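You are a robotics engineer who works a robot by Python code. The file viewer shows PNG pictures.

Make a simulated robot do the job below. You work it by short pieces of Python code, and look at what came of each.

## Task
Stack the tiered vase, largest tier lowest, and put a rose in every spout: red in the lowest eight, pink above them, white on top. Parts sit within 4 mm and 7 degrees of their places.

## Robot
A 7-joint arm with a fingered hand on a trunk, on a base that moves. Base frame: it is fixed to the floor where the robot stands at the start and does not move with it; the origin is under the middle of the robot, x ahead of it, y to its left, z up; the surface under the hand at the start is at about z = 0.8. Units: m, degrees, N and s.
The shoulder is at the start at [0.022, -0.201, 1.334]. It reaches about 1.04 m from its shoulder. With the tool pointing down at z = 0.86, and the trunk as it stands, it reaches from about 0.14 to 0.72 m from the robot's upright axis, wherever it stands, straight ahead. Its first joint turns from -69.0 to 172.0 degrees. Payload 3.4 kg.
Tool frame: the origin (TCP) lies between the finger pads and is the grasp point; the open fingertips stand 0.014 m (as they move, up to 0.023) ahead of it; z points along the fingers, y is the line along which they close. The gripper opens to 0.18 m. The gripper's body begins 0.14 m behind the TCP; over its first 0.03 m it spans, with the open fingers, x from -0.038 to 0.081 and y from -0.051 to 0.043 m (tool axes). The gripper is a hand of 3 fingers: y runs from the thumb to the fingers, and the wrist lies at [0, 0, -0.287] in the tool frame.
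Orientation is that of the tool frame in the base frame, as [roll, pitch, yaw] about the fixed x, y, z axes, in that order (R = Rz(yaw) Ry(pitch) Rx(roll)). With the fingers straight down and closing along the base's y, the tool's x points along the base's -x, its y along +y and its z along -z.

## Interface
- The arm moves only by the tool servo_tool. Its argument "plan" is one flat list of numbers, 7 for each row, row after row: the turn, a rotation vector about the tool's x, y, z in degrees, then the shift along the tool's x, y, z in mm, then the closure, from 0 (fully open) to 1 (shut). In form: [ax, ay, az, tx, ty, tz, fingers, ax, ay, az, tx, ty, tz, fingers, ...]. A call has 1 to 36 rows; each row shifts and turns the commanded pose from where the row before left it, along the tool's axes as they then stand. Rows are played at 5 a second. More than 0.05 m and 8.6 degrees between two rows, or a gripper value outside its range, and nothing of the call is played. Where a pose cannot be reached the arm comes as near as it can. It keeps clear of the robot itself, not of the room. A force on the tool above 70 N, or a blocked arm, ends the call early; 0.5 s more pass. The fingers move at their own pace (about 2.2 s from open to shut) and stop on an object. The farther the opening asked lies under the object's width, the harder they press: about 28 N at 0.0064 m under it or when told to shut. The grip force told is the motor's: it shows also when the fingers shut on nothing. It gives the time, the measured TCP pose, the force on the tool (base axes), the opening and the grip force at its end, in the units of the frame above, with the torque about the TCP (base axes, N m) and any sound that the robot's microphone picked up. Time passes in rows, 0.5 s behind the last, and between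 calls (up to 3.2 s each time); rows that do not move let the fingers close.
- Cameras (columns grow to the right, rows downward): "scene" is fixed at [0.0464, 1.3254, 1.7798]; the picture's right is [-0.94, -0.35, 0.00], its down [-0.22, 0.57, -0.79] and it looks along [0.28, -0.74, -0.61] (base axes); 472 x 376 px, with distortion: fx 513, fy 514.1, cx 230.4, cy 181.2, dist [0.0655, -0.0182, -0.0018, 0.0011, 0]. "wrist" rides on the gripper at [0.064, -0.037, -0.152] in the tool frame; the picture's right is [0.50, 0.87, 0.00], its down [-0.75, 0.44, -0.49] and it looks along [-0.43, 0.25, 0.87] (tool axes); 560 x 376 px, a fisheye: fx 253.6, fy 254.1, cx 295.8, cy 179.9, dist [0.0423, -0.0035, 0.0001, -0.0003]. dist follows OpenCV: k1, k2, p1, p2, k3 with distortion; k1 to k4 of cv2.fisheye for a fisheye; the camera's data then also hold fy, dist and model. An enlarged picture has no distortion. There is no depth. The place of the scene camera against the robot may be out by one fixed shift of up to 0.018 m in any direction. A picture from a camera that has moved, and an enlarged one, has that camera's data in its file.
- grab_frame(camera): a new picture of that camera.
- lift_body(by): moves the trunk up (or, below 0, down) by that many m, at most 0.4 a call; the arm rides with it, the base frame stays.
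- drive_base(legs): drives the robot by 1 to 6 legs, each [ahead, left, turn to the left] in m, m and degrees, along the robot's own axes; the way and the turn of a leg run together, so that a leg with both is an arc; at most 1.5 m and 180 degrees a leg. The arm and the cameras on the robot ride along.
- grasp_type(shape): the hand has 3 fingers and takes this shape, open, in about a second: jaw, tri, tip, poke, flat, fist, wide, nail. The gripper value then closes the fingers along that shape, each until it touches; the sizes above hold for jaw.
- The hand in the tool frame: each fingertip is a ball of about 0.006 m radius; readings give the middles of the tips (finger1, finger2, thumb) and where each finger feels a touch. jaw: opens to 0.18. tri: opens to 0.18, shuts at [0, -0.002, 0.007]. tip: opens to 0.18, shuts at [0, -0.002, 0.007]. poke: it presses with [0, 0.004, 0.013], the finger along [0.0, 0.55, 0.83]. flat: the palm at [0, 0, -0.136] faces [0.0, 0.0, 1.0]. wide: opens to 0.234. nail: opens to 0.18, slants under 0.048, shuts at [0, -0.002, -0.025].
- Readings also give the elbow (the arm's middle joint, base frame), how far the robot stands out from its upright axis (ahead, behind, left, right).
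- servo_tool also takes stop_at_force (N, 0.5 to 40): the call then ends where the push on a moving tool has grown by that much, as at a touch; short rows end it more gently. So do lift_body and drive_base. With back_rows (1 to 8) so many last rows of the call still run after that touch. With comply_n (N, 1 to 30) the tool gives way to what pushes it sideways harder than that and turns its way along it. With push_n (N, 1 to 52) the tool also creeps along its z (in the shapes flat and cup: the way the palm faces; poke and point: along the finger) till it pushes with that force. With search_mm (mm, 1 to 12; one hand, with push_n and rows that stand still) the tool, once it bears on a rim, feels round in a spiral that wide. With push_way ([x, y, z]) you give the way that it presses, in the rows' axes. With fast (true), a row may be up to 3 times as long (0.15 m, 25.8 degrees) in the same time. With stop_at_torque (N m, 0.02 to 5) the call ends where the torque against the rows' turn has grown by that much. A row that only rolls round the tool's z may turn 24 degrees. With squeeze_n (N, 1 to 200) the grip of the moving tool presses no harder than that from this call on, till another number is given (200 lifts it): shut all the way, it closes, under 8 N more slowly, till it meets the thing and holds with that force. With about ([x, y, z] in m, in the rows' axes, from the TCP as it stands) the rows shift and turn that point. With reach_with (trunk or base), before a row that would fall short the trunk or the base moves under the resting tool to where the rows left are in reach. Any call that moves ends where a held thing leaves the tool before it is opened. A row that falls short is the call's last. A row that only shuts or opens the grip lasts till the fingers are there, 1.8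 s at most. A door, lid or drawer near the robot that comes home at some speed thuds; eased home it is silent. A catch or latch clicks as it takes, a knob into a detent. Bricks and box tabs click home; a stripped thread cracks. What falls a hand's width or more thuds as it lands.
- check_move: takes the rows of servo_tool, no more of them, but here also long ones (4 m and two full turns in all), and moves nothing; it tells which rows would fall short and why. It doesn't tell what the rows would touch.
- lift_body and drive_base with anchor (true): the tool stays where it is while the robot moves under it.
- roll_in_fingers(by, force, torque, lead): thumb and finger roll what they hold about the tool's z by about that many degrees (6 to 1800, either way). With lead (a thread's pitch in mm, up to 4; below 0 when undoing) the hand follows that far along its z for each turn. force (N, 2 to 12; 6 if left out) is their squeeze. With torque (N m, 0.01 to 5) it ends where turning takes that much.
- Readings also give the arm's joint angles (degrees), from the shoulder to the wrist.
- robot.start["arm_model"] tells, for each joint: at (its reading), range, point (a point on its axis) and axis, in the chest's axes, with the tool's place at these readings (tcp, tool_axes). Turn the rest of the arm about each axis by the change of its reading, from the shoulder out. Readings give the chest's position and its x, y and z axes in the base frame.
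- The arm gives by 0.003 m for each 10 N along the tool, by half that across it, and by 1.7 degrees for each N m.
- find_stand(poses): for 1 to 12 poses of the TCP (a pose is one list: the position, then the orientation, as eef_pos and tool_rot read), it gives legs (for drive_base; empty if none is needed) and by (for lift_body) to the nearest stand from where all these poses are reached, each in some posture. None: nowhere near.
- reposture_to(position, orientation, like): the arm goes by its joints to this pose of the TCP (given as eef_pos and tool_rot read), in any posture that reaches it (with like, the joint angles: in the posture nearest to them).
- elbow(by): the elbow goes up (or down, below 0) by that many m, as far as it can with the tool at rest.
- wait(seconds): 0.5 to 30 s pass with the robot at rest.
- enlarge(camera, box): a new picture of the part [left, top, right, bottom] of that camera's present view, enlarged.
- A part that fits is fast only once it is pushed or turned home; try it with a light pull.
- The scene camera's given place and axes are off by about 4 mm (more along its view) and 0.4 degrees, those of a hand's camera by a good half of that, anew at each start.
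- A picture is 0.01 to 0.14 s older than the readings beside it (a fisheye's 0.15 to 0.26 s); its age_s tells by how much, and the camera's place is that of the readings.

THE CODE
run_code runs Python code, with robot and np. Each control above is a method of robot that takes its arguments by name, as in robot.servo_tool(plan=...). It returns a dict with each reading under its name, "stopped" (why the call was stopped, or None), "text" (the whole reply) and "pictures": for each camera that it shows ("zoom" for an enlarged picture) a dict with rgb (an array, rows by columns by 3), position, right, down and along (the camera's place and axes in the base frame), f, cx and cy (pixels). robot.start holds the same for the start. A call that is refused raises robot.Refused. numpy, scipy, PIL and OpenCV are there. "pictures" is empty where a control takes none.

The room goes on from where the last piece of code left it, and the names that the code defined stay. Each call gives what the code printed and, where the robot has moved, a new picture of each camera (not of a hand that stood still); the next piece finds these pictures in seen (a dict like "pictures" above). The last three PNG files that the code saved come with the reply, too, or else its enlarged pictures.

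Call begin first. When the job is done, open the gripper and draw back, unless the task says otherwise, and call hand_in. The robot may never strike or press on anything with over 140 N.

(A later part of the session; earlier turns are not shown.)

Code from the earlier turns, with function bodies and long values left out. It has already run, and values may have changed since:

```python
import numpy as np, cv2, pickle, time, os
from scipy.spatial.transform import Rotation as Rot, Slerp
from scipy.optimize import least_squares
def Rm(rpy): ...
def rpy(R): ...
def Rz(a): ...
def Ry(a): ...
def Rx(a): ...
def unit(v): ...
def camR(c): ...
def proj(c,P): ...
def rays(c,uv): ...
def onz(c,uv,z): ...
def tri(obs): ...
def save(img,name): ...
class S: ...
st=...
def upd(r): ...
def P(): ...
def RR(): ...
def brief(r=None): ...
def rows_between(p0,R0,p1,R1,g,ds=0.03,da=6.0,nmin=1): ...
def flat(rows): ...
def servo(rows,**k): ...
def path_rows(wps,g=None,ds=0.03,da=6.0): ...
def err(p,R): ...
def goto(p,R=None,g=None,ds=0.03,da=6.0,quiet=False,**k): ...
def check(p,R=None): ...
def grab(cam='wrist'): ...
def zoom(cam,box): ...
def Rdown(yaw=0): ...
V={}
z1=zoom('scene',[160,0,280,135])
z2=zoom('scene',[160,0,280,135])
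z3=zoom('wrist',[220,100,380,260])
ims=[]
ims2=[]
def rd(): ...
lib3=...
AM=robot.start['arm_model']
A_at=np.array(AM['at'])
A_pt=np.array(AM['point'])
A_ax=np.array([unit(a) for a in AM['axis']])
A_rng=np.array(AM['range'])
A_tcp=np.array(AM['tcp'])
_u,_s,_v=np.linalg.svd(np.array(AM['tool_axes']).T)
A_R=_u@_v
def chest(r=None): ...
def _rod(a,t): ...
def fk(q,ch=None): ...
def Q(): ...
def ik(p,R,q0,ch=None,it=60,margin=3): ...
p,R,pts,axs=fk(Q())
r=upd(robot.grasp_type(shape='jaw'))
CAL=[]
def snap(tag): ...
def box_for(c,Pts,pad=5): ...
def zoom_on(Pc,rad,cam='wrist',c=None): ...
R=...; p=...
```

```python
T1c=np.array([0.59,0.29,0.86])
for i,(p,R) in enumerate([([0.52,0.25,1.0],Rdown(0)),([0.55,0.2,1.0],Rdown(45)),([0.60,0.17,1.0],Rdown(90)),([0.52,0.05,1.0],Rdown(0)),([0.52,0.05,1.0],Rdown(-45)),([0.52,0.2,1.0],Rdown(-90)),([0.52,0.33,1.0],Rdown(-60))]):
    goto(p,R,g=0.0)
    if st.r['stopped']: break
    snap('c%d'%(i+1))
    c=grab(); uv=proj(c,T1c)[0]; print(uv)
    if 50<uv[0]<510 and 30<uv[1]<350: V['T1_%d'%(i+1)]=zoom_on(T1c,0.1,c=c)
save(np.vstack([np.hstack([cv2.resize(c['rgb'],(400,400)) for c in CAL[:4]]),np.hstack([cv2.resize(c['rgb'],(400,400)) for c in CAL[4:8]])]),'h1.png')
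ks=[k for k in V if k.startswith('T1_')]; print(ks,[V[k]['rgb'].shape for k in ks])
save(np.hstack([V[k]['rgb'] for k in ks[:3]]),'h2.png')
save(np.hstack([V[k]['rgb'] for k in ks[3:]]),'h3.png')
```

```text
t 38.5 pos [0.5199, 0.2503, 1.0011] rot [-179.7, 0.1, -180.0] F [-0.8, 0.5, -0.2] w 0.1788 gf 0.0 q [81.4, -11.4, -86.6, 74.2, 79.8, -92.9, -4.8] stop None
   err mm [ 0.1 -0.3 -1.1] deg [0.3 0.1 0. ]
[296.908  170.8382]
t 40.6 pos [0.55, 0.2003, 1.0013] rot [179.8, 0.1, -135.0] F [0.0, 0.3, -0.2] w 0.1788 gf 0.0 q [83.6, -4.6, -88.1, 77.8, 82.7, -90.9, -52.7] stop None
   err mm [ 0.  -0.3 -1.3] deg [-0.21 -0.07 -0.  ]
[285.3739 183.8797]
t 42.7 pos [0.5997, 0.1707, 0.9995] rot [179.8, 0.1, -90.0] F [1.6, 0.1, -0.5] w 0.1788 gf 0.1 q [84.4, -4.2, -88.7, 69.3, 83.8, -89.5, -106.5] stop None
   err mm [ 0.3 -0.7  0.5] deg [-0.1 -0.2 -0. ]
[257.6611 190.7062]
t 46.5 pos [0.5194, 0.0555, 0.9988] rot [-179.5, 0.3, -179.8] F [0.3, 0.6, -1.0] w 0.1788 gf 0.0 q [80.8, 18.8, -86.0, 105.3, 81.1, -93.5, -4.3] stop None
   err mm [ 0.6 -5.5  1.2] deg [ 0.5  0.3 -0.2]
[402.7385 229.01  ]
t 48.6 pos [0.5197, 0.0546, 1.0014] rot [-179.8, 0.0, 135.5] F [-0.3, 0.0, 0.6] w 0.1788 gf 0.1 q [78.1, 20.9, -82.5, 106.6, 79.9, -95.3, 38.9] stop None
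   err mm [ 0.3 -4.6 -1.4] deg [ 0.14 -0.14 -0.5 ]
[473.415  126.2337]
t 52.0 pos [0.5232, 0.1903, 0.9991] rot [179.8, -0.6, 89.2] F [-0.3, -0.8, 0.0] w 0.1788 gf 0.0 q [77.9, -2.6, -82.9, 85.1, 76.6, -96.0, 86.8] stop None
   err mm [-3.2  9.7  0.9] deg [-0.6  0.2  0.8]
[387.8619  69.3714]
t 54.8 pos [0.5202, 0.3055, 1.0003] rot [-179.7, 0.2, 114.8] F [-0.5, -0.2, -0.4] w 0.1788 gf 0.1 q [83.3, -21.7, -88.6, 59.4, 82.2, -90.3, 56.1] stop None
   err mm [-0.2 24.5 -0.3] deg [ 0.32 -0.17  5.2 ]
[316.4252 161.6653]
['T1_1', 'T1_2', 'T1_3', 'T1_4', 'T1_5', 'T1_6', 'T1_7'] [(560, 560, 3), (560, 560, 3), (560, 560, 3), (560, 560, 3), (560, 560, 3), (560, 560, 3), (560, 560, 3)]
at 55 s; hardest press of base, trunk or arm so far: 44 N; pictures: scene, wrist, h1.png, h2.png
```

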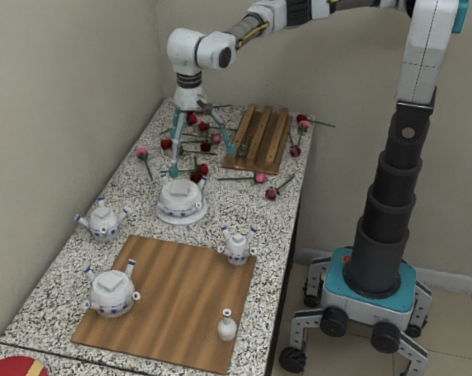

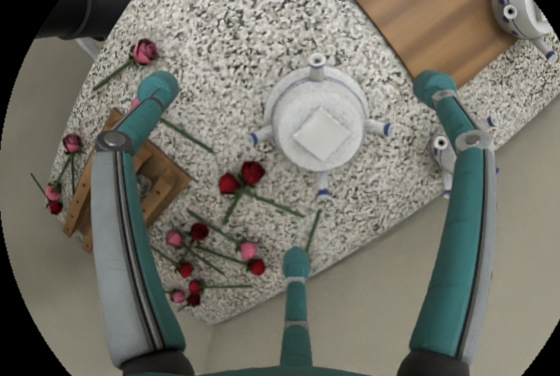

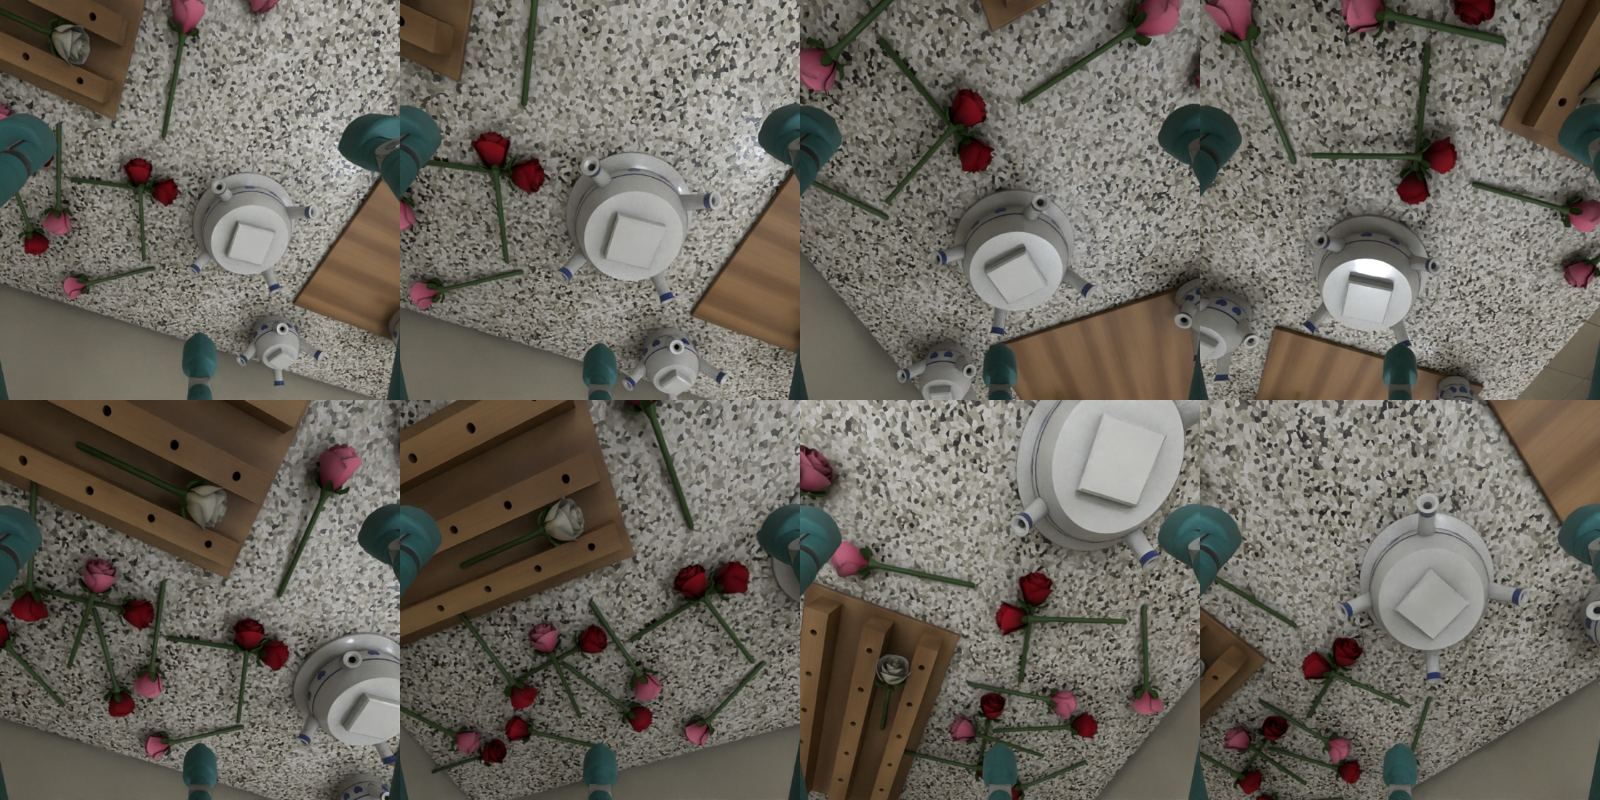

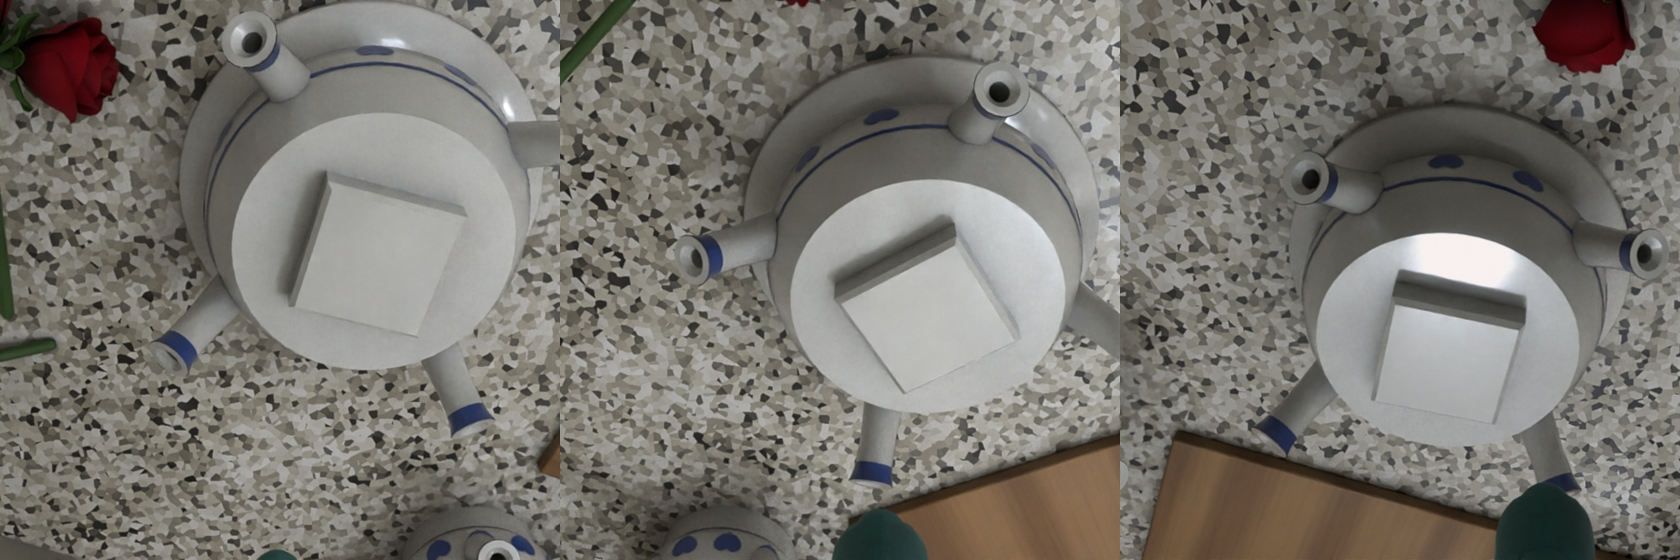

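```python
print(st.r['text'])
for q in [[71.9, 12.7, -59.1, 90.2, 69.9, -115.4, -22.1],[80.8, 18.8, -86.0, 105.3, 81.1, -93.5, -4.3],[78.1, 20.9, -82.5, 106.6, 79.9, -95.3, 38.9],[77.9, -2.6, -82.9, 85.1, 76.6, -96.0, 86.8],Q()]:
    p,R,pts,axs=fk(q); print(p,pts[3])
pickle.dump(V,open('V.pkl','wb'))
z=zoom('scene',[150,0,472,200])
```

```text
clock: 54.8
eef_pos: [0.5202, 0.3055, 1.0003]
tool_rot: [-179.7, 0.2, 114.8]
contact_force: [-0.5, -0.2, -0.4]
moment: [-0.01, 0.0, -0.04]
gripper_width: 0.1788
gripper_force: 0.1
shape: jaw
fingertips: [[0.084, 0.0477, 0.0073], [-0.0826, 0.0486, 0.0066], [-0.0005, -0.0962, 0.0071]]
joint angles: [83.3, -21.7, -88.6, 59.4, 82.2, -90.3, 56.1]
elbow: [0.3624, -0.0296, 1.2939]
out of reach, approached as far as the arm can: row 6 (row 6: joint 2 at its end (1 is at the shoulder); short by 0.024 m and 5.0 degrees)
joints allow a turn about the tool's z of: [120.0, -220.0]
trunk travel left (down, up): [-0.44, 0.102]
robot x, y, heading: [0.0013, 0.0013, 0.2]
stands out: [0.609, 0.257, 0.409, 0.277]
chest position: [0.007, 0.0003, 1.3349]
chest axes: [[1.0, 0.0, -0.0091], [0.0, 1.0, 0.0], [0.0091, 0.0, 1.0]]
hardest press of base, trunk or arm so far: 44 N
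[0.6018 0.0094 1.0858] [ 0.3895 -0.2555  1.231 ]
[0.5172 0.0536 1.004 ] [ 0.3922 -0.2913  1.2762]
[0.518 0.041 1.006] [ 0.3857 -0.3052  1.2616]
[0.5197 0.1995 1.0018] [ 0.3973 -0.1484  1.2572]
[0.5185 0.3083 1.0024] [ 0.3656 -0.0255  1.2939]
at 55 s; hardest press of base, trunk or arm so far: 44 N; pictures: 091_zoom.png
```

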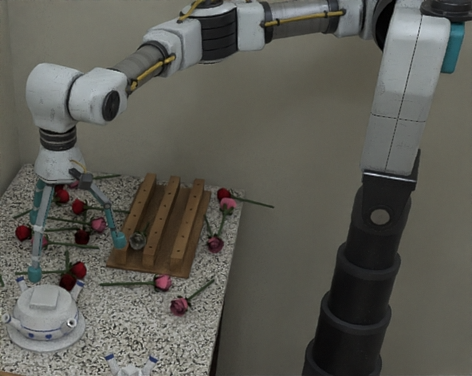

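```python
lib4=r'''
CALP=np.zeros(6)
def corr(c,x=None):
    if c.get('cam','wrist')!='wrist' or c.get('corrected'): return c
    x=CALP if x is None else x
    R=camR(c); d=dict(c); d['position']=np.array(c['position'])+R@x[3:6]*1e-3
    R2=R@Rot.from_rotvec(np.radians(x[:3])).as_matrix()
    d['right'],d['down'],d['along']=R2[:,0],R2[:,1],R2[:,2]; d['corrected']=True
    return d
def ortho(c,x0,x1,y0,y1,z,res=0.0005):
    # picture: up = +x, left = +y
    xs=np.arange(x1,x0,-res); ys=np.arange(y1,y0,-res); X,Y=np.meshgrid(xs,ys,indexing='ij')
    Pw=np.stack([X.ravel(),Y.ravel(),np.full(X.size,z)],1)
    uv=proj(c,Pw); front=((Pw-np.array(c['position']))@np.array(c['along'])>0.02)
    uv[~front]=-100
    uv=uv.reshape(X.shape+(2,)).astype(np.float32); h,w=c['rgb'].shape[:2]
    im=cv2.remap(c['rgb'],uv[...,0],uv[...,1],cv2.INTER_CUBIC)
    m=(uv[...,0]>2)&(uv[...,0]<w-3)&(uv[...,1]>2)&(uv[...,1]<h-3)
    return im,m,xs,ys
def match_plane(ca,cb,z,box,res=0.0006,half=22,search=16,step=36,thr=0.8):
    A,ma,xs,ys=ortho(ca,*box,z,res); B,mb,_,_=ortho(cb,*box,z,res)
    def prep(I):
        g=cv2.cvtColor(I,cv2.COLOR_RGB2GRAY).astype(np.float32); return cv2.GaussianBlur(g,(0,0),1.0)-cv2.GaussianBlur(g,(0,0),6)
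    def sat(I):
        I=cv2.GaussianBlur(I,(0,0),1.5).astype(int); return (I.max(2)-I.min(2))>32
    a,b=prep(A),prep(B); ma&=~sat(A); mb&=~sat(B); out=[]; H=half+search
    for i in range(H,len(xs)-H,step):
        for j in range(H,len(ys)-H,step):
            if ma[i-half:i+half+1,j-half:j+half+1].mean()<0.995 or mb[i-half-4:i+half+5,j-half-4:j+half+5].mean()<0.99: continue
            t=a[i-half:i+half+1,j-half:j+half+1]
            if t.std()<8: continue
            m=cv2.matchTemplate(b[i-H:i+H+1,j-H:j+H+1],t,cv2.TM_CCOEFF_NORMED); k=np.unravel_index(m.argmax(),m.shape)
            if m[k]<thr or min(k)==0 or max(k)==m.shape[0]-1: continue
            di=0.5*(m[k[0]-1,k[1]]-m[k[0]+1,k[1]])/(m[k[0]-1,k[1]]-2*m[k]+m[k[0]+1,k[1]]); dj=0.5*(m[k[0],k[1]-1]-m[k[0],k[1]+1])/(m[k[0],k[1]-1]-2*m[k]+m[k[0],k[1]+1])
            pa=np.array([xs[i],ys[j],z]); pb=pa-np.array([k[0]-search+di,k[1]-search+dj,0])*res
            out.append(np.r_[proj(ca,pa)[0],proj(cb,pb)[0],(pb-pa)[:2]])
    return np.array(out)
'''
open('lib4.py','w').write(lib4); exec(lib4)
cams=[V['a0']]+CAL+[V['T1_%d'%i] for i in range(1,8)]
MM={}
for i in range(len(cams)):
    for j in range(i+1,len(cams)):
        m=match_plane(cams[i],cams[j],0.8,(0.3,0.9,-0.1,0.55))
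        if len(m)>=4: MM[i,j]=m; print(i,j,len(m),(np.median(m[:,4:],0)*1000).round(1),end=' | ')
```

```text
0 1 305 [ 0.2 -0.7] | 0 2 241 [2.6 1.5] | 0 3 216 [ 3.8 -2.7] | 0 4 195 [ 4.9 -1.6] | 0 5 147 [-3.3 -1.7] | 0 6 100 [2.2 2.2] | 0 7 120 [1.9 3.4] | 0 8 218 [1.3 5.7] | 0 9 75 [2.5 1.4] | 0 10 52 [ 1.9 -2.5] | 0 11 34 [ 3.3 -1.7] | 0 12 55 [-3.7 -3.8] | 0 13 58 [3.6 1.6] | 0 14 31 [2.3 3.3] | 0 15 57 [1.1 5.7] | 1 2 232 [2.5 2.3] | 1 3 218 [ 3.5 -2. ] | 1 4 202 [ 4.6 -1.2] | 1 5 166 [-3.5 -0.9] | 1 6 118 [1.8 2.6] | 1 7 142 [1.6 4.1] | 1 8 221 [0.8 6.4] | 1 9 74 [2.3 2.3] | 1 10 49 [ 1.5 -1.6] | 1 11 32 [ 2.9 -0.8] | 1 12 49 [-3.8 -2.8] | 1 13 59 [3.4 2.4] | 1 14 31 [2.1 4. ] | 1 15 56 [0.9 6.5] | 2 3 185 [ 0.7 -4.4] | 2 4 163 [ 1.9 -3.5] | 2 5 126 [-5.6 -3.9] | 2 6 87 [-0.  -0.3] | 2 7 117 [-0.8  1.2] | 2 8 194 [-1.3  4. ] | 2 9 86 [0.  0.3] | 2 10 43 [-0.9 -3.6] | 2 11 28 [ 0.1 -3.4] | 2 12 44 [-6.  -4.7] | 2 13 56 [1.2 0.5] | 2 14 40 [-0.1  1.5] | 2 15 54 [-1.1  4.1] | 3 4 196 [0.8 1.3] | 3 5 133 [-6.9 -0. ] | 3 6 83 [-2.3  4.5] | 3 7 96 [-3.   6.5] | 3 8 114 [-1.7  7.4] | 3 9 58 [-0.2  3.7] | 3 10 86 [-0.1  0.2] | 3 11 38 [0.6 1.5] | 3 12 58 [-5.6 -1.5] | 3 13 55 [0.4 3.7] | 3 14 28 [-1.1  5.9] | 3 15 53 [-2.3  7.6] | 4 5 107 [-7.6 -1.3] | 4 6 90 [-3.8  3.8] | 4 7 118 [-3.9  5.6] | 4 8 120 [-4.1  6.7] | 4 9 53 [-1.1  2.4] | 4 10 48 [-1.  -1.3] | 4 11 87 [-0.2 -0. ] | 4 12 42 [-6.6 -2.7] | 4 13 45 [-0.6  3.1] | 4 14 29 [-2.1  4.6] | 4 15 48 [-3.5  6.2] | 5 6 148 [4.6 3. ] | 5 7 135 [4.6 4.7] | 5 8 112 [4. 7.] | 5 9 51 [6.  4.9] | 5 10 38 [5.3 1.3] | 5 11 17 [7.2 1.9] | 5 12 75 [-0.1  0.2] | 5 13 49 [7.  4.3] | 5 14 24 [6.1 5.8] | 5 15 39 [4.7 8.3] | 6 7 128 [-0.1  1.6] | 6 8 104 [-1.3  3.7] | 6 9 14 [-0.9  0.2] | 6 10 7 [ 0.6 -4.4] | 6 11 4 [ 1.2 -3.9] | 6 12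 5 [-6.3 -4.1] | 6 13 33 [-0.   0.1] | 6 14 15 [-0.9  1.6] | 6 15 25 [-1.9  4.1] | 7 8 133 [-0.9  2.2] | 7 9 26 [ 0.4 -1.2] | 7 10 11 [ 1.8 -5.8] | 7 11 6 [ 2.7 -4.9] | 7 12 5 [-5.2 -5.4] | 7 13 30 [ 1.2 -1.2] | 7 14 41 [0.1 0. ] | 7 15 30 [-0.9  2.4] | 8 9 58 [ 1.  -4.1] | 8 10 37 [ 0.3 -8.1] | 8 11 21 [ 1.5 -7.2] | 8 12 19 [-5.  -8.8] | 8 13 51 [ 2.4 -4.2] | 8 14 29 [ 1.3 -2.3] | 8 15 87 [0.  0.1] | 9 10 35 [-0.6 -3.8] | 9 11 17 [ 0.7 -2.7] | 9 12 36 [-6.  -4.9] | 9 13 28 [1.4 0. ] | 9 14 35 [-0.1  1.3] | 9 15 35 [-1.  4.] | 10 11 29 [0.8 1.3] | 10 12 36 [-5.1 -1.3] | 10 13 31 [4.2 4.5] | 10 14 20 [0.  6.1] | 10 15 17 [-1.6  8.1] | 11 12 16 [-7.1 -2.1] | 11 13 13 [3.3 3.7] | 11 14 12 [-1.   5.2] | 11 15 14 [-2.2  6.9] | 12 13 22 [7.2 4.3] | 12 14 12 [6.2 7.2] | 12 15 14 [5.  8.7] | 13 14 21 [-1.   1.9] | 13 15 20 [-2.1  4.5] | 14 15 20 [-1.2  2.4] |
at 55 s; hardest press of base, trunk or arm so far: 44 N; pictures: none, as the robot has not moved
```

```python
def perturb(c,d):
    # d: base-frame shift (mm) and turn (deg) about the TCP
    e=dict(c); dR=Rot.from_rotvec(np.radians(d[3:6])).as_matrix()
    e['position']=c['tcp']+dR@(np.array(c['position'])-c['tcp'])+d[:3]*1e-3
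    for k in ('right','down','along'): e[k]=dR@np.array(c[k])
    return e
V['a0']['tcp']=np.array([0.4993,0.1994,1.0792])
grp=[0,1,2,3,4,5,6,7,8,2,3,4,5,6,7,8]
def resid(x,perview,sp=0.5,sr=0.1,skip=()):
    cs=[corr(c,x[:6]) for c in cams]
    if perview: cs=[perturb(c,x[7+6*g:13+6*g]) for c,g in zip(cs,grp)]
    out=[]
    for (i,j),m in MM.items():
        if grp[i] in skip or grp[j] in skip: continue
        m=m[::max(1,len(m)//40)]
        out.append(((onz(cs[i],m[:,:2],x[6])-onz(cs[j],m[:,2:4],x[6]))[:,:2]*1000/0.3).ravel())
    out.append(x[:3]/0.25); out.append(x[3:6]/2.5)
    if perview: out.append((x[7:].reshape(-1,6)/np.array([sp]*3+[sr]*3)).ravel()*2)
    return np.concatenate(out)
s=least_squares(resid,np.r_[np.zeros(6),0.8],args=(False,0.5,0.1,(5,6)),loss='soft_l1',x_scale=np.r_[[0.1]*3,[1]*3,0.001]); print(s.x,np.sqrt(np.mean(s.fun**2))*0.3)
s2=least_squares(resid,np.r_[s.x,np.zeros(54)],args=(True,),loss='soft_l1',x_scale=np.r_[[0.1]*3,[1]*3,0.001,([1]*3+[0.1]*3)*9],max_nfev=25); print(s2.x[:7],np.sqrt(np.mean(s2.fun**2))*0.3); print(s2.x[7:].reshape(-1,6).round(2))
```

```text
[-0.8155 -0.2693  0.7273  0.4759 -8.1028  5.5745  0.7866] 1.9110875632419166
[-0.187  -0.6515  1.1299  4.2233  2.6815 64.5967  0.8452] 1.1823088884870068
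[[  7.58  -0.46 -23.98   0.1   -0.02  -0.04]
 [  7.18  -0.14 -23.52   0.11  -0.02  -0.03]
 [ -0.05 -15.94   1.18  -0.13   0.16   0.02]
 [ -0.56  -2.86   0.9   -0.1   -0.01  -0.84]
 [ -5.9    6.85   0.52  -0.09  -0.25  -0.95]
 [  0.24  40.69   1.95  -0.    -0.11   0.03]
 [ -5.67  48.27  -0.36   0.01   0.     0.68]
 [  0.37  21.14  -0.02  -0.32  -0.06   0.03]
 [ -0.05 -19.72  -0.85   0.     0.     0.02]]
at 55 s; hardest press of base, trunk or arm so far: 44 N; pictures: none, as the robot has not moved
```

```python
def resid(x,perview,sp=0.7,sr=0.15,skip=(),sig=1.0):
    cs=[corr(c,x[:6]) for c in cams]
    if perview: cs=[perturb(c,x[7+6*g:13+6*g]) for c,g in zip(cs,grp)]
    out=[]
    for (i,j),m in MM.items():
        if grp[i] in skip or grp[j] in skip or grp[i]==grp[j]: continue
        m=m[::max(1,len(m)//25)]
        out.append(((proj(cs[j],onz(cs[i],m[:,:2],x[6]))-m[:,2:4])*500/cs[j]['f']/sig).ravel())
        out.append(((proj(cs[i],onz(cs[j],m[:,2:4],x[6]))-m[:,:2])*500/cs[i]['f']/sig).ravel())
    out.append(x[:3]/0.25); out.append(x[3:6]/2.5)
    if perview: out.append((x[7:].reshape(-1,6)/np.array([sp]*3+[sr]*3)).ravel())
    return np.concatenate(out)
s=least_squares(resid,np.r_[np.zeros(6),0.8],args=(False,0.5,0.1,(5,6),10.),x_scale=np.r_[[0.1]*3,[1]*3,0.001]); print(s.x,np.sqrt(np.mean(s.fun**2))*10)
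s2=least_squares(resid,np.r_[np.zeros(6),0.8,np.zeros(54)],args=(True,),x_scale=np.r_[[0.1]*3,[1]*3,0.001,([1]*3+[0.1]*3)*9],max_nfev=25); print(s2.x[:7],np.sqrt(np.mean(s2.fun**2))); print(s2.x[7:].reshape(-1,6).round(2))
```

```text
[-0.4698 -0.3776  0.636   1.3125 -2.1135 -1.3089  0.7938] 2.649003400601446
[-0.2934 -0.3608  0.2735  1.3384  0.6541  0.6741  0.7963] 1.3666918372057575
[[ 0.61 -0.27 -1.52  0.17 -0.05  0.08]
 [ 0.05  0.01 -0.87  0.21 -0.05  0.09]
 [-2.51 -1.92  0.12  0.08 -0.11  0.2 ]
 [-1.12  2.49  0.67 -0.19  0.05 -0.72]
 [-0.27  0.67  0.6  -0.34 -0.21 -0.82]
 [ 0.84 -0.54  0.3   0.02 -0.38  0.09]
 [-0.66 -2.79  0.48  0.16  0.14  0.8 ]
 [ 1.99  3.35  1.15 -0.35  0.31  0.02]
 [ 1.06 -1.01 -0.93  0.13 -0.04  0.1 ]]
at 55 s; hardest press of base, trunk or arm so far: 44 N; pictures: none, as the robot has not moved
```

```python
def settle(t=0.8): return upd(robot.wait(seconds=t))
CAL=[]; cams=[]; grp=[]
poses=[([0.52,0.27,1.0],Rdown(-60)),([0.55,0.27,1.0],Rdown(-120)),([0.50,0.22,1.05],Rdown(-60)),([0.52,0.25,0.98],Rdown(0)),([0.46,0.2,0.95],Rdown(20)),([0.55,0.2,1.0],Rdown(45)),([0.60,0.17,1.0],Rdown(90)),([0.58,0.18,1.02],Ry(-15)@Rdown(130)),([0.55,0.22,1.02],Ry(15)@Rdown(30)),([0.56,0.2,1.08],Ry(-20)@Rdown(-30))]
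for i,(p,R) in enumerate(poses):
    t=check(p,R)
    if 'every row' not in t: print('skip',i,t); continue
    goto(p,R,g=0.0,quiet=True); settle(); e=err(p,R); print(i,e[0].round(1),e[1].round(2),'elbow',st.r['elbow'],st.r['stands out'])
    if st.r['stopped'] or st.r['elbow'][1]<-0.23: break
    cams.append(snap('d%d'%i)); grp.append(len(CAL)-1)
    c=grab(); uv=proj(c,T1c)[0]
    if 90<uv[0]<470 and 50<uv[1]<320: V['T1_d%d'%i]=zoom_on(T1c+[0,0.01,0],0.11,c=c)
print(st.r['text'])
```

```text
0 [-2.7 -1.1  1. ] [-0.26 -0.15 -0.2 ] elbow [0.3858, -0.0734, 1.293] [0.615, 0.257, 0.374, 0.273]
1 [ 3.4  1.  -1.3] [-0.19 -0.12  0.2 ] elbow [0.3806, -0.0618, 1.2847] [0.64, 0.257, 0.369, 0.274]
2 [-1.2  1.2 -0.3] [ 0.21  0.24 -0.1 ] elbow [0.4007, -0.1322, 1.3099] [0.594, 0.257, 0.323, 0.266]
3 [ 0.3 -1.5  1.3] [-0.1 -0.2 -0.1] elbow [0.3906, -0.0942, 1.2886] [0.612, 0.257, 0.309, 0.271]
4 [ 1.   0.5 -0.3] [-0.  -0.   0.2] elbow [0.4011, -0.1613, 1.271] [0.531, 0.257, 0.283, 0.262]
5 [-1.2  0.  -0.7] [ 0.14  0.42 -0.1 ] elbow [0.3986, -0.1393, 1.3047] [0.63, 0.257, 0.303, 0.266]
6 [-0.2 -1.2  1.9] [-0.1 -0.4 -0. ] elbow [0.4019, -0.1387, 1.3055] [0.704, 0.257, 0.264, 0.266]
7 [-0.1 -0.2 -2.5] [-0.25  0.18  0.28] elbow [0.4079, -0.173, 1.3327] [0.664, 0.257, 0.251, 0.264]
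8 [0.5 0.1 0.8] [ 0.33  0.26 -0.43] elbow [0.3805, -0.0621, 1.3115] [0.678, 0.257, 0.312, 0.275]
9 [0.5 0.5 1.7] [-0.14 -0.07  0.51] elbow [0.4043, -0.1623, 1.3602] [0.662, 0.257, 0.293, 0.262]
clock: 88.8
eef_pos: [0.5595, 0.1995, 1.0783]
tool_rot: [169.6, 17.1, 147.9]
contact_force: [-0.1, -0.5, 0.8]
mean force: [-0.27, -0.08, 0.1]
moment: [-0.02, -0.01, 0.01]
gripper_width: 0.1788
gripper_force: 0.1
shape: jaw
fingertips: [[0.084, 0.0477, 0.0073], [-0.0826, 0.0486, 0.0066], [-0.0005, -0.0962, 0.0071]]
joint angles: [94.8, -0.9, -95.1, 96.1, 73.9, -87.1, 38.5]
elbow: [0.4043, -0.1623, 1.3602]
trunk travel left (down, up): [-0.44, 0.102]
robot x, y, heading: [0.0013, 0.0013, 0.2]
stands out: [0.662, 0.257, 0.293, 0.262]
chest position: [0.0057, -0.0021, 1.3331]
chest axes: [[1.0, 0.0, -0.0093], [0.0, 1.0, 0.0011], [0.0093, -0.0011, 1.0]]
hardest press of base, trunk or arm so far: 44 N
at 89 s; hardest press of base, trunk or arm so far: 44 N; pictures: scene, wrist, 145_zoom.png, 149_zoom.png, 151_zoom.png
```

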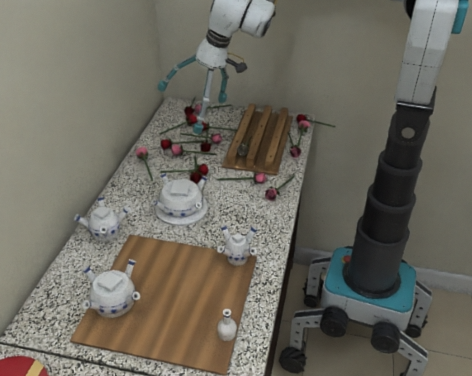

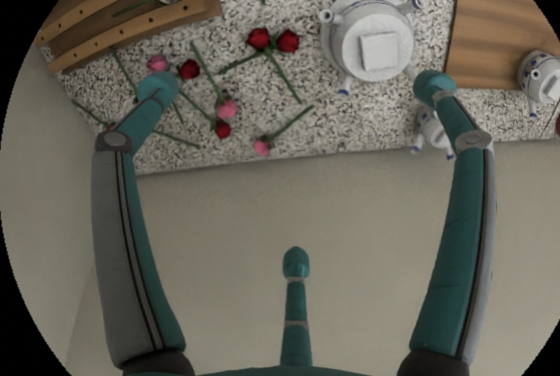

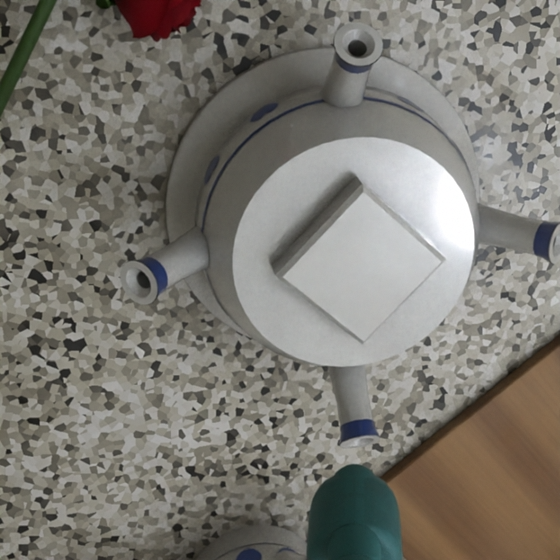

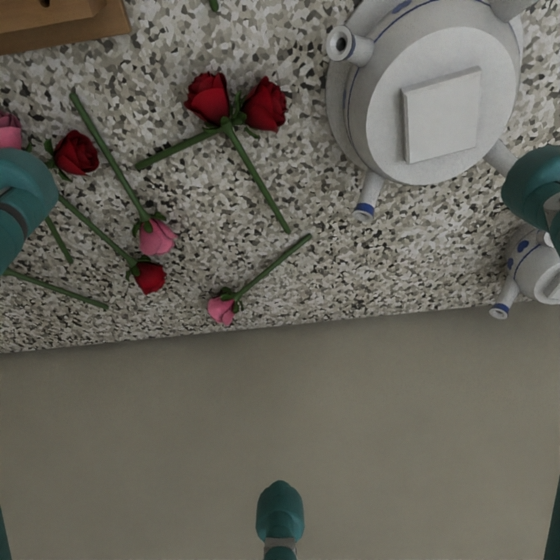

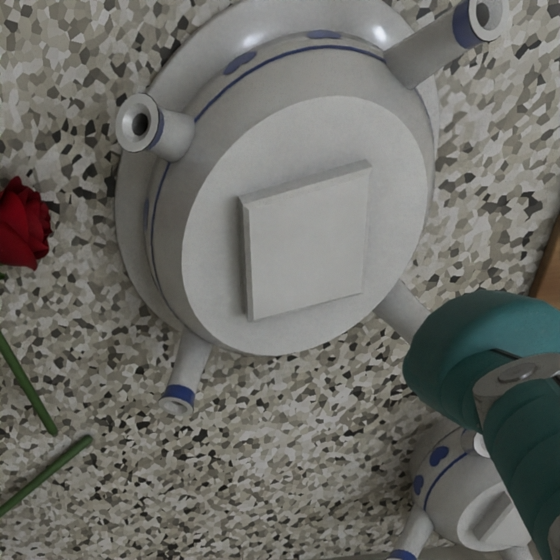

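```python
MM={}
for i in range(len(cams)):
    for j in range(i+1,len(cams)):
        m=match_plane(cams[i],cams[j],0.797,(0.3,0.9,-0.1,0.55))
        if len(m)>=4:
            med=np.median(m[:,4:],0); m=m[np.linalg.norm(m[:,4:]-med,axis=1)<0.004]
            MM[i,j]=m
n=len(cams)
s=least_squares(resid,np.r_[np.zeros(6),0.8],args=(False,0.5,0.1,(),5.),x_scale=np.r_[[0.1]*3,[1]*3,0.001]); print(s.x,np.sqrt(np.mean(s.fun**2))*5)
s2=least_squares(resid,np.r_[s.x,np.zeros(6*n)],args=(True,0.5,0.1,(),1.0),loss='soft_l1',x_scale=np.r_[[0.1]*3,[1]*3,0.001,([1]*3+[0.1]*3)*n],max_nfev=25); print(s2.x[:7],np.sqrt(np.mean(s2.fun**2)),np.median(np.abs(s2.fun))); print(s2.x[7:].reshape(-1,6).round(2))
```

```text
[-0.1977 -0.0118 -0.081   0.5836  4.6278 -0.0197  0.8029] 0.9758703010786706
[-0.1639  0.0082  0.0517  0.2494  4.6357  0.1938  0.8021] 0.16238451100195558 0.04746086022564828
[[-0.45  0.32  0.66 -0.02  0.02 -0.04]
 [-0.01 -0.08 -0.31  0.09  0.05 -0.04]
 [ 0.39 -0.45  0.1   0.02 -0.07 -0.08]
 [-0.4  -0.03  0.32  0.05  0.02  0.15]
 [-0.45  0.48  0.05 -0.   -0.02 -0.02]
 [ 0.8   0.18 -0.42  0.03 -0.01  0.03]
 [-0.51  0.42 -0.14 -0.02  0.02  0.02]
 [ 0.49 -0.52 -0.06  0.   -0.03  0.05]
 [ 0.51  0.05  0.73  0.   -0.03 -0.03]
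 [-0.09 -0.49 -0.86  0.01 -0.    0.  ]]
at 89 s; hardest press of base, trunk or arm so far: 44 N; pictures: none, as the robot has not moved
```

```python
CALP=s2.x[:6].copy(); ZT=s2.x[6]
REF=[perturb(corr(c),s2.x[7+6*g:13+6*g]) for c,g in zip(cams,grp)]
PV={c['tag']:s2.x[7+6*g:13+6*g] for c,g in zip(cams,grp)}
T1v={k[3:]:perturb(corr(V[k]),PV[k[3:]]) for k in V if k.startswith('T1_d')}
print(list(T1v))
ks=list(T1v)
save(np.hstack([T1v[k]['rgb'] for k in ks[:3]]),'h1.png')
save(np.hstack([T1v[k]['rgb'] for k in ks[3:6]]),'h2.png')
w0=corr(dict(robot.start['pictures']['wrist']))
im,m,xs,ys=ortho(w0,0.15,1.05,-0.45,0.9,ZT,0.001)
def grid(im,xs,ys,step=0.1):
    im=im.copy()
    for x in np.arange(np.ceil(xs.min()/step)*step,xs.max(),step):
        i=int(round((xs[0]-x)/(xs[0]-xs[1]))); cv2.line(im,(0,i),(im.shape[1],i),(255,255,0),1); cv2.putText(im,'%.2f'%x,(2,i-2),0,0.45,(0,0,255),1)
    for y in np.arange(np.ceil(ys.min()/step)*step,ys.max(),step):
        j=int(round((ys[0]-y)/(ys[0]-ys[1]))); cv2.line(im,(j,0),(j,im.shape[0]),(255,255,0),1); cv2.putText(im,'%.2f'%y,(j+2,12),0,0.45,(0,0,255),1)
    return im
save(grid(im,xs,ys),'h3.png')
```

```text
['d0', 'd1', 'd2', 'd3', 'd4', 'd5', 'd6', 'd7', 'd8', 'd9']
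at 89 s; hardest press of base, trunk or arm so far: 44 N; pictures: h1.png, h2.png, h3.png
```

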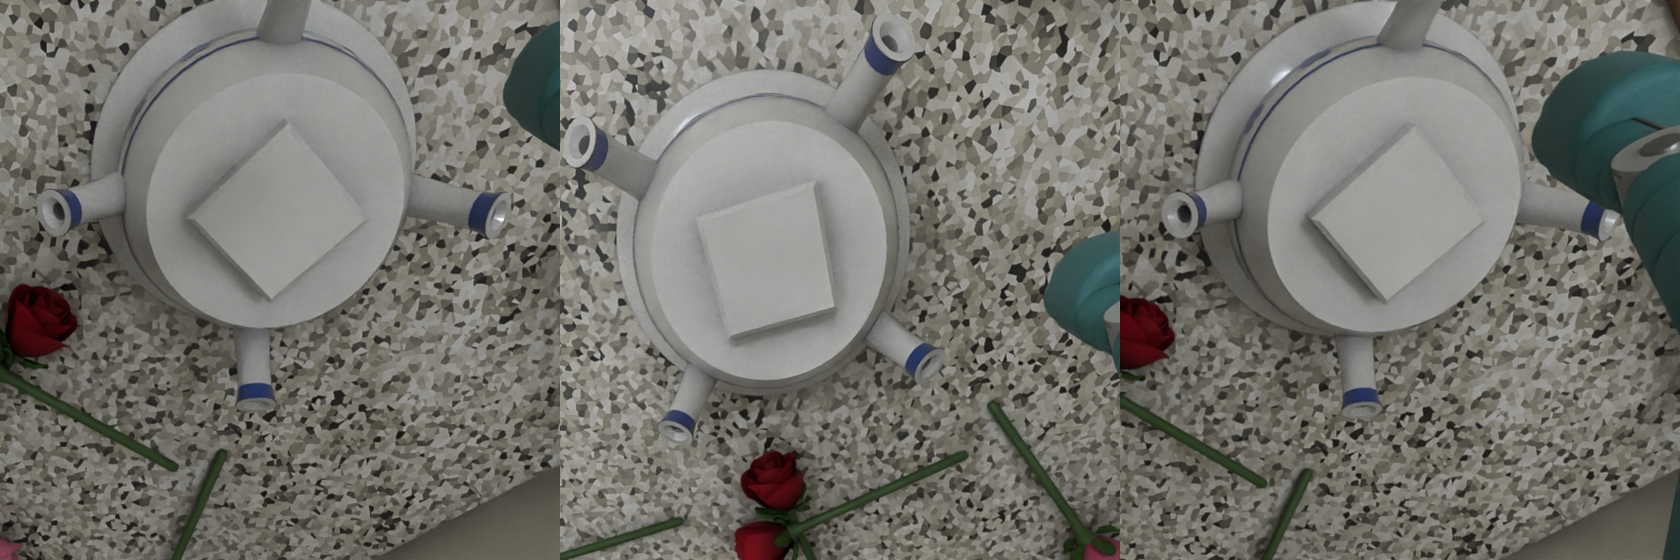

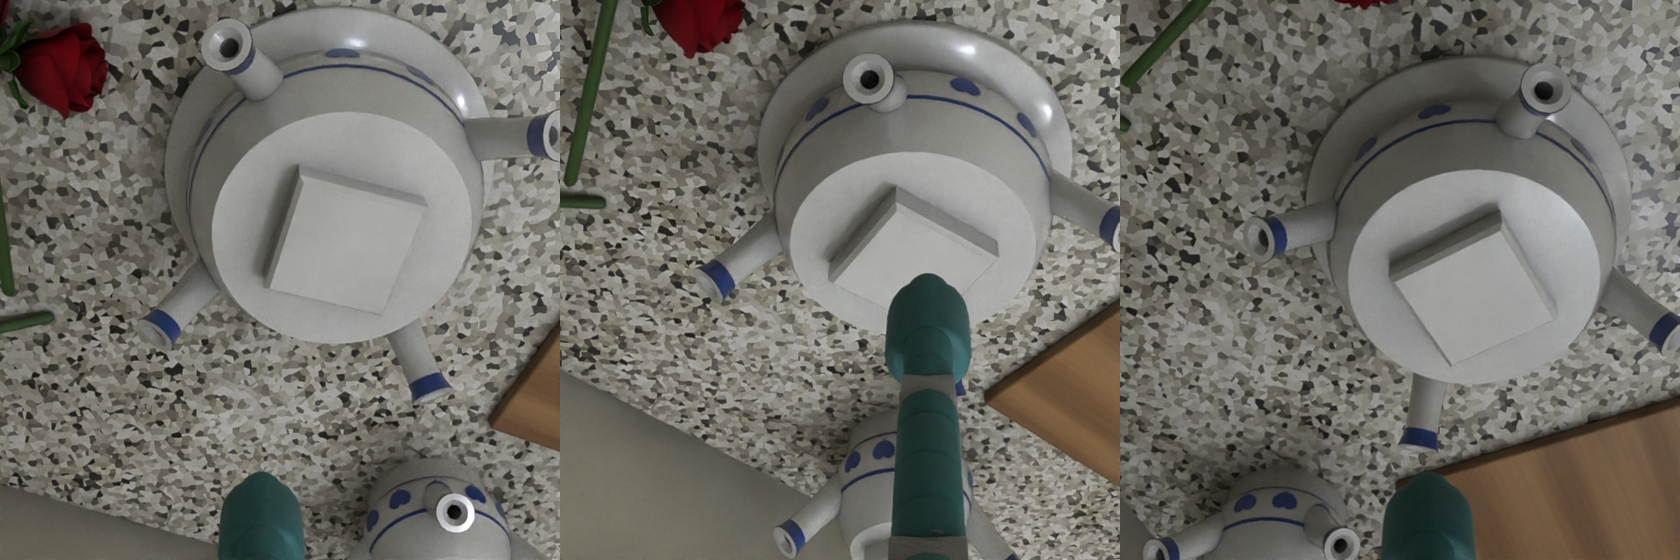

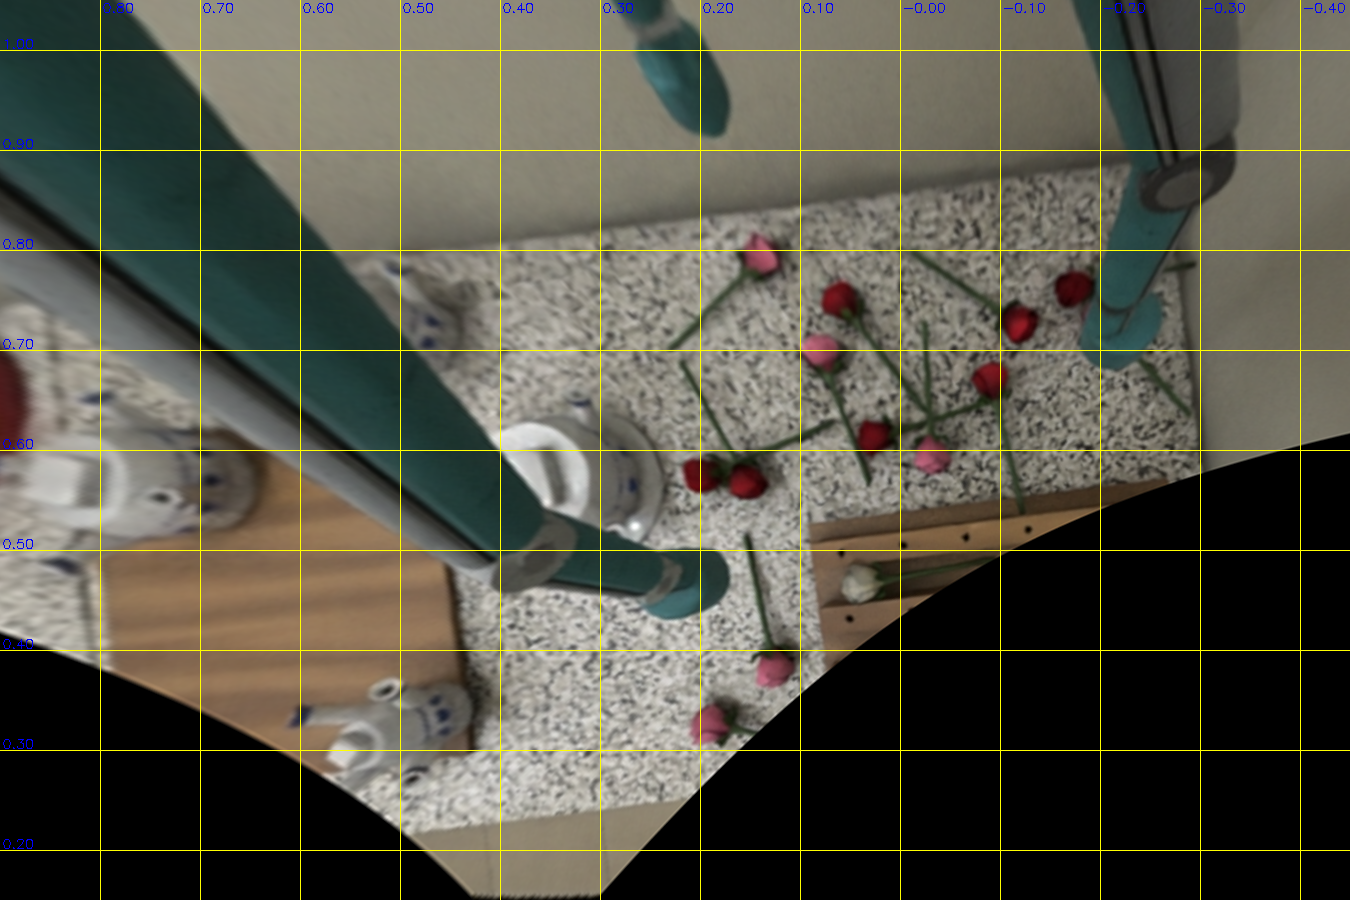

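```python
picks={'d0':[(54,212),(255,404),(497,215)],'d1':[(331,37),(20,141),(116,432),(370,365)],'d2':[(60,214),(241,408)],'d3':[(226,45),(156,333)],'d4':[(308,78)],'d5':[(426,88),(139,238)],'d8':[(358,44),(140,282)],'d9':[(137,122),(176,406)]}
corn={'d0':[(194,217),(288,124),(363,219),(271,297)],'d1':[(142,218),(253,185),(272,305),(174,335)],'d3':[(302,177),(422,206),(383,313),(272,288)],'d5':[(378,231),(432,317),(333,363),(277,281)],'d8':[(362,191),(441,258),(364,339),(283,276)],'d9':[(249,203),(370,168),(362,291),(254,318)]}
def ring(c,R,z,yaw): 
    a=np.radians(yaw+90*np.arange(4)); return np.stack([c[0]+R*np.cos(a),c[1]+R*np.sin(a),np.full(4,z)],1)
def fit_ring(views,pk,x0):
    def f(x):
        out=[]
        for k,L in pk.items():
            uv=proj(views[k],ring(x[:2],x[2],x[3],x[4]))
            for p in L: out.append(uv[np.linalg.norm(uv-p,axis=1).argmin()]-p)
        return np.concatenate(out)
    s=least_squares(f,x0,x_scale=[1e-3]*4+[1],loss='soft_l1'); return s.x,np.abs(s.fun).mean()
print(tri([(T1v['d3'],(226,45)),(T1v['d4'],(308,78)),(T1v['d5'],(426,88))]))
print(fit_ring(T1v,picks,[0.57,0.31,0.1,0.89,45]))
print(fit_ring(T1v,corn,[0.57,0.31,0.035,0.89,45]))
```

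```text
(array([0.5196, 0.238 , 0.8702]), array([0.1517, 0.0878, 0.0952]))
(array([ 0.5634,  0.3133,  0.0869,  0.8698, 59.7729]), np.float64(0.5372921513246021))
(array([ 0.5632,  0.3136,  0.0326,  0.8765, 60.1808]), np.float64(1.432656360091239))
at 89 s; hardest press of base, trunk or arm so far: 44 N; pictures: none, as the robot has not moved
```

```python
TH=7.2; UH=np.array([np.cos(np.radians(TH)),np.sin(np.radians(TH)),0]); VH=np.array([-UH[1],UH[0],0])
def uv_(p): p=np.array(p,float); return np.array([p[...,0]*UH[0]+p[...,1]*UH[1],p[...,0]*VH[0]+p[...,1]*VH[1]]).T
def xy_(u,v,z=0): return u*UH+v*VH+np.array([0,0,z])
p=[0.42,0.3,1.08]; R=Rdown(60)
print(check(p,R))
goto(p,R); settle(); c1=grab()
p=[0.40,0.3,1.08]; R=Rx(15)@Rdown(100)
print(check(p,R))
goto(p,R); settle(); c2=grab()
save(np.hstack([c1['rgb'],c2['rgb']]),'h1.png')
```

```text
every row is in reach
fingertips at the last pose, as now bent (base frame): [[0.337, 0.25, 1.074], [0.42, 0.395, 1.074], [0.503, 0.252, 1.074]]
t 93.1 pos [0.4212, 0.3002, 1.0832] rot [179.8, -0.2, -120.0] F [-1.1, 0.3, 0.4] w 0.1788 gf 0.0 q [95.2, -15.5, -88.6, 84.5, 94.8, -90.4, -50.1] stop None
   err mm [-1.2 -0.2 -3.2] deg [ 0.07 -0.27  0.  ]
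every row is in reach
fingertips at the last pose, as now bent (base frame): [[0.367, 0.213, 1.048], [0.337, 0.372, 1.09], [0.494, 0.318, 1.076]]
t 96.2 pos [0.4, 0.2981, 1.0794] rot [-177.1, 15.0, -79.2] F [0.5, 0.0, 0.2] w 0.1788 gf 0.1 q [92.2, -3.8, -87.2, 102.9, 87.6, -77.9, -83.3] stop None
   err mm [0.  1.9 0.6] deg [-0.27  0.18 -0.39]
at 97 s; hardest press of base, trunk or arm so far: 44 N; pictures: scene, wrist, h1.png
```

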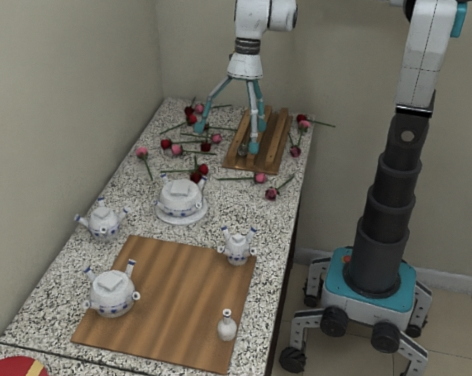

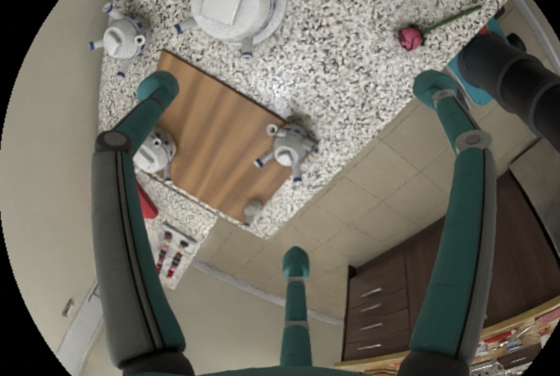

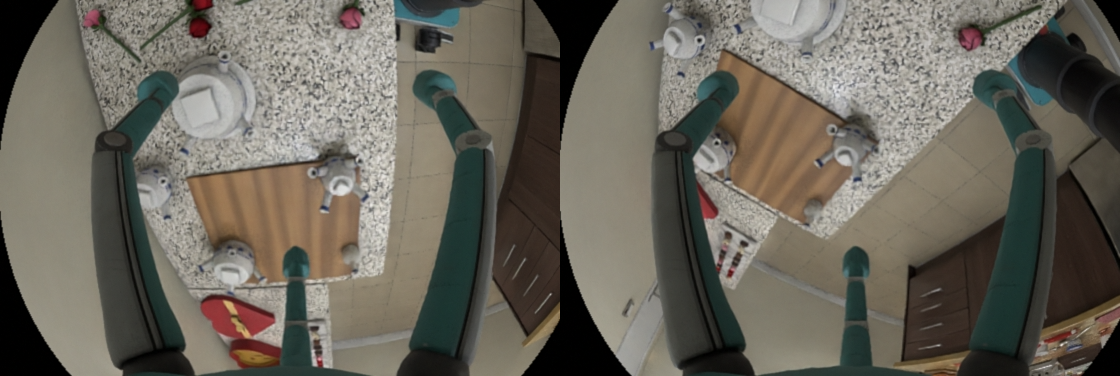

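```python
ims=[]
for c in (c1,c2):
    im,m,xs,ys=ortho(corr(c),-1.3,0.7,-0.6,2.2,0.0,0.0035); ims.append(grid(im,xs,ys,0.2))
save(np.hstack(ims),'h1.png')
z=zoom('wrist',[300,0,560,260]); z2=zoom('wrist',[280,130,530,376])
save(np.hstack([z['rgb'],z2['rgb']]),'h2.png')
```

```text
at 97 s; hardest press of base, trunk or arm so far: 44 N; pictures: h1.png, h2.png
```

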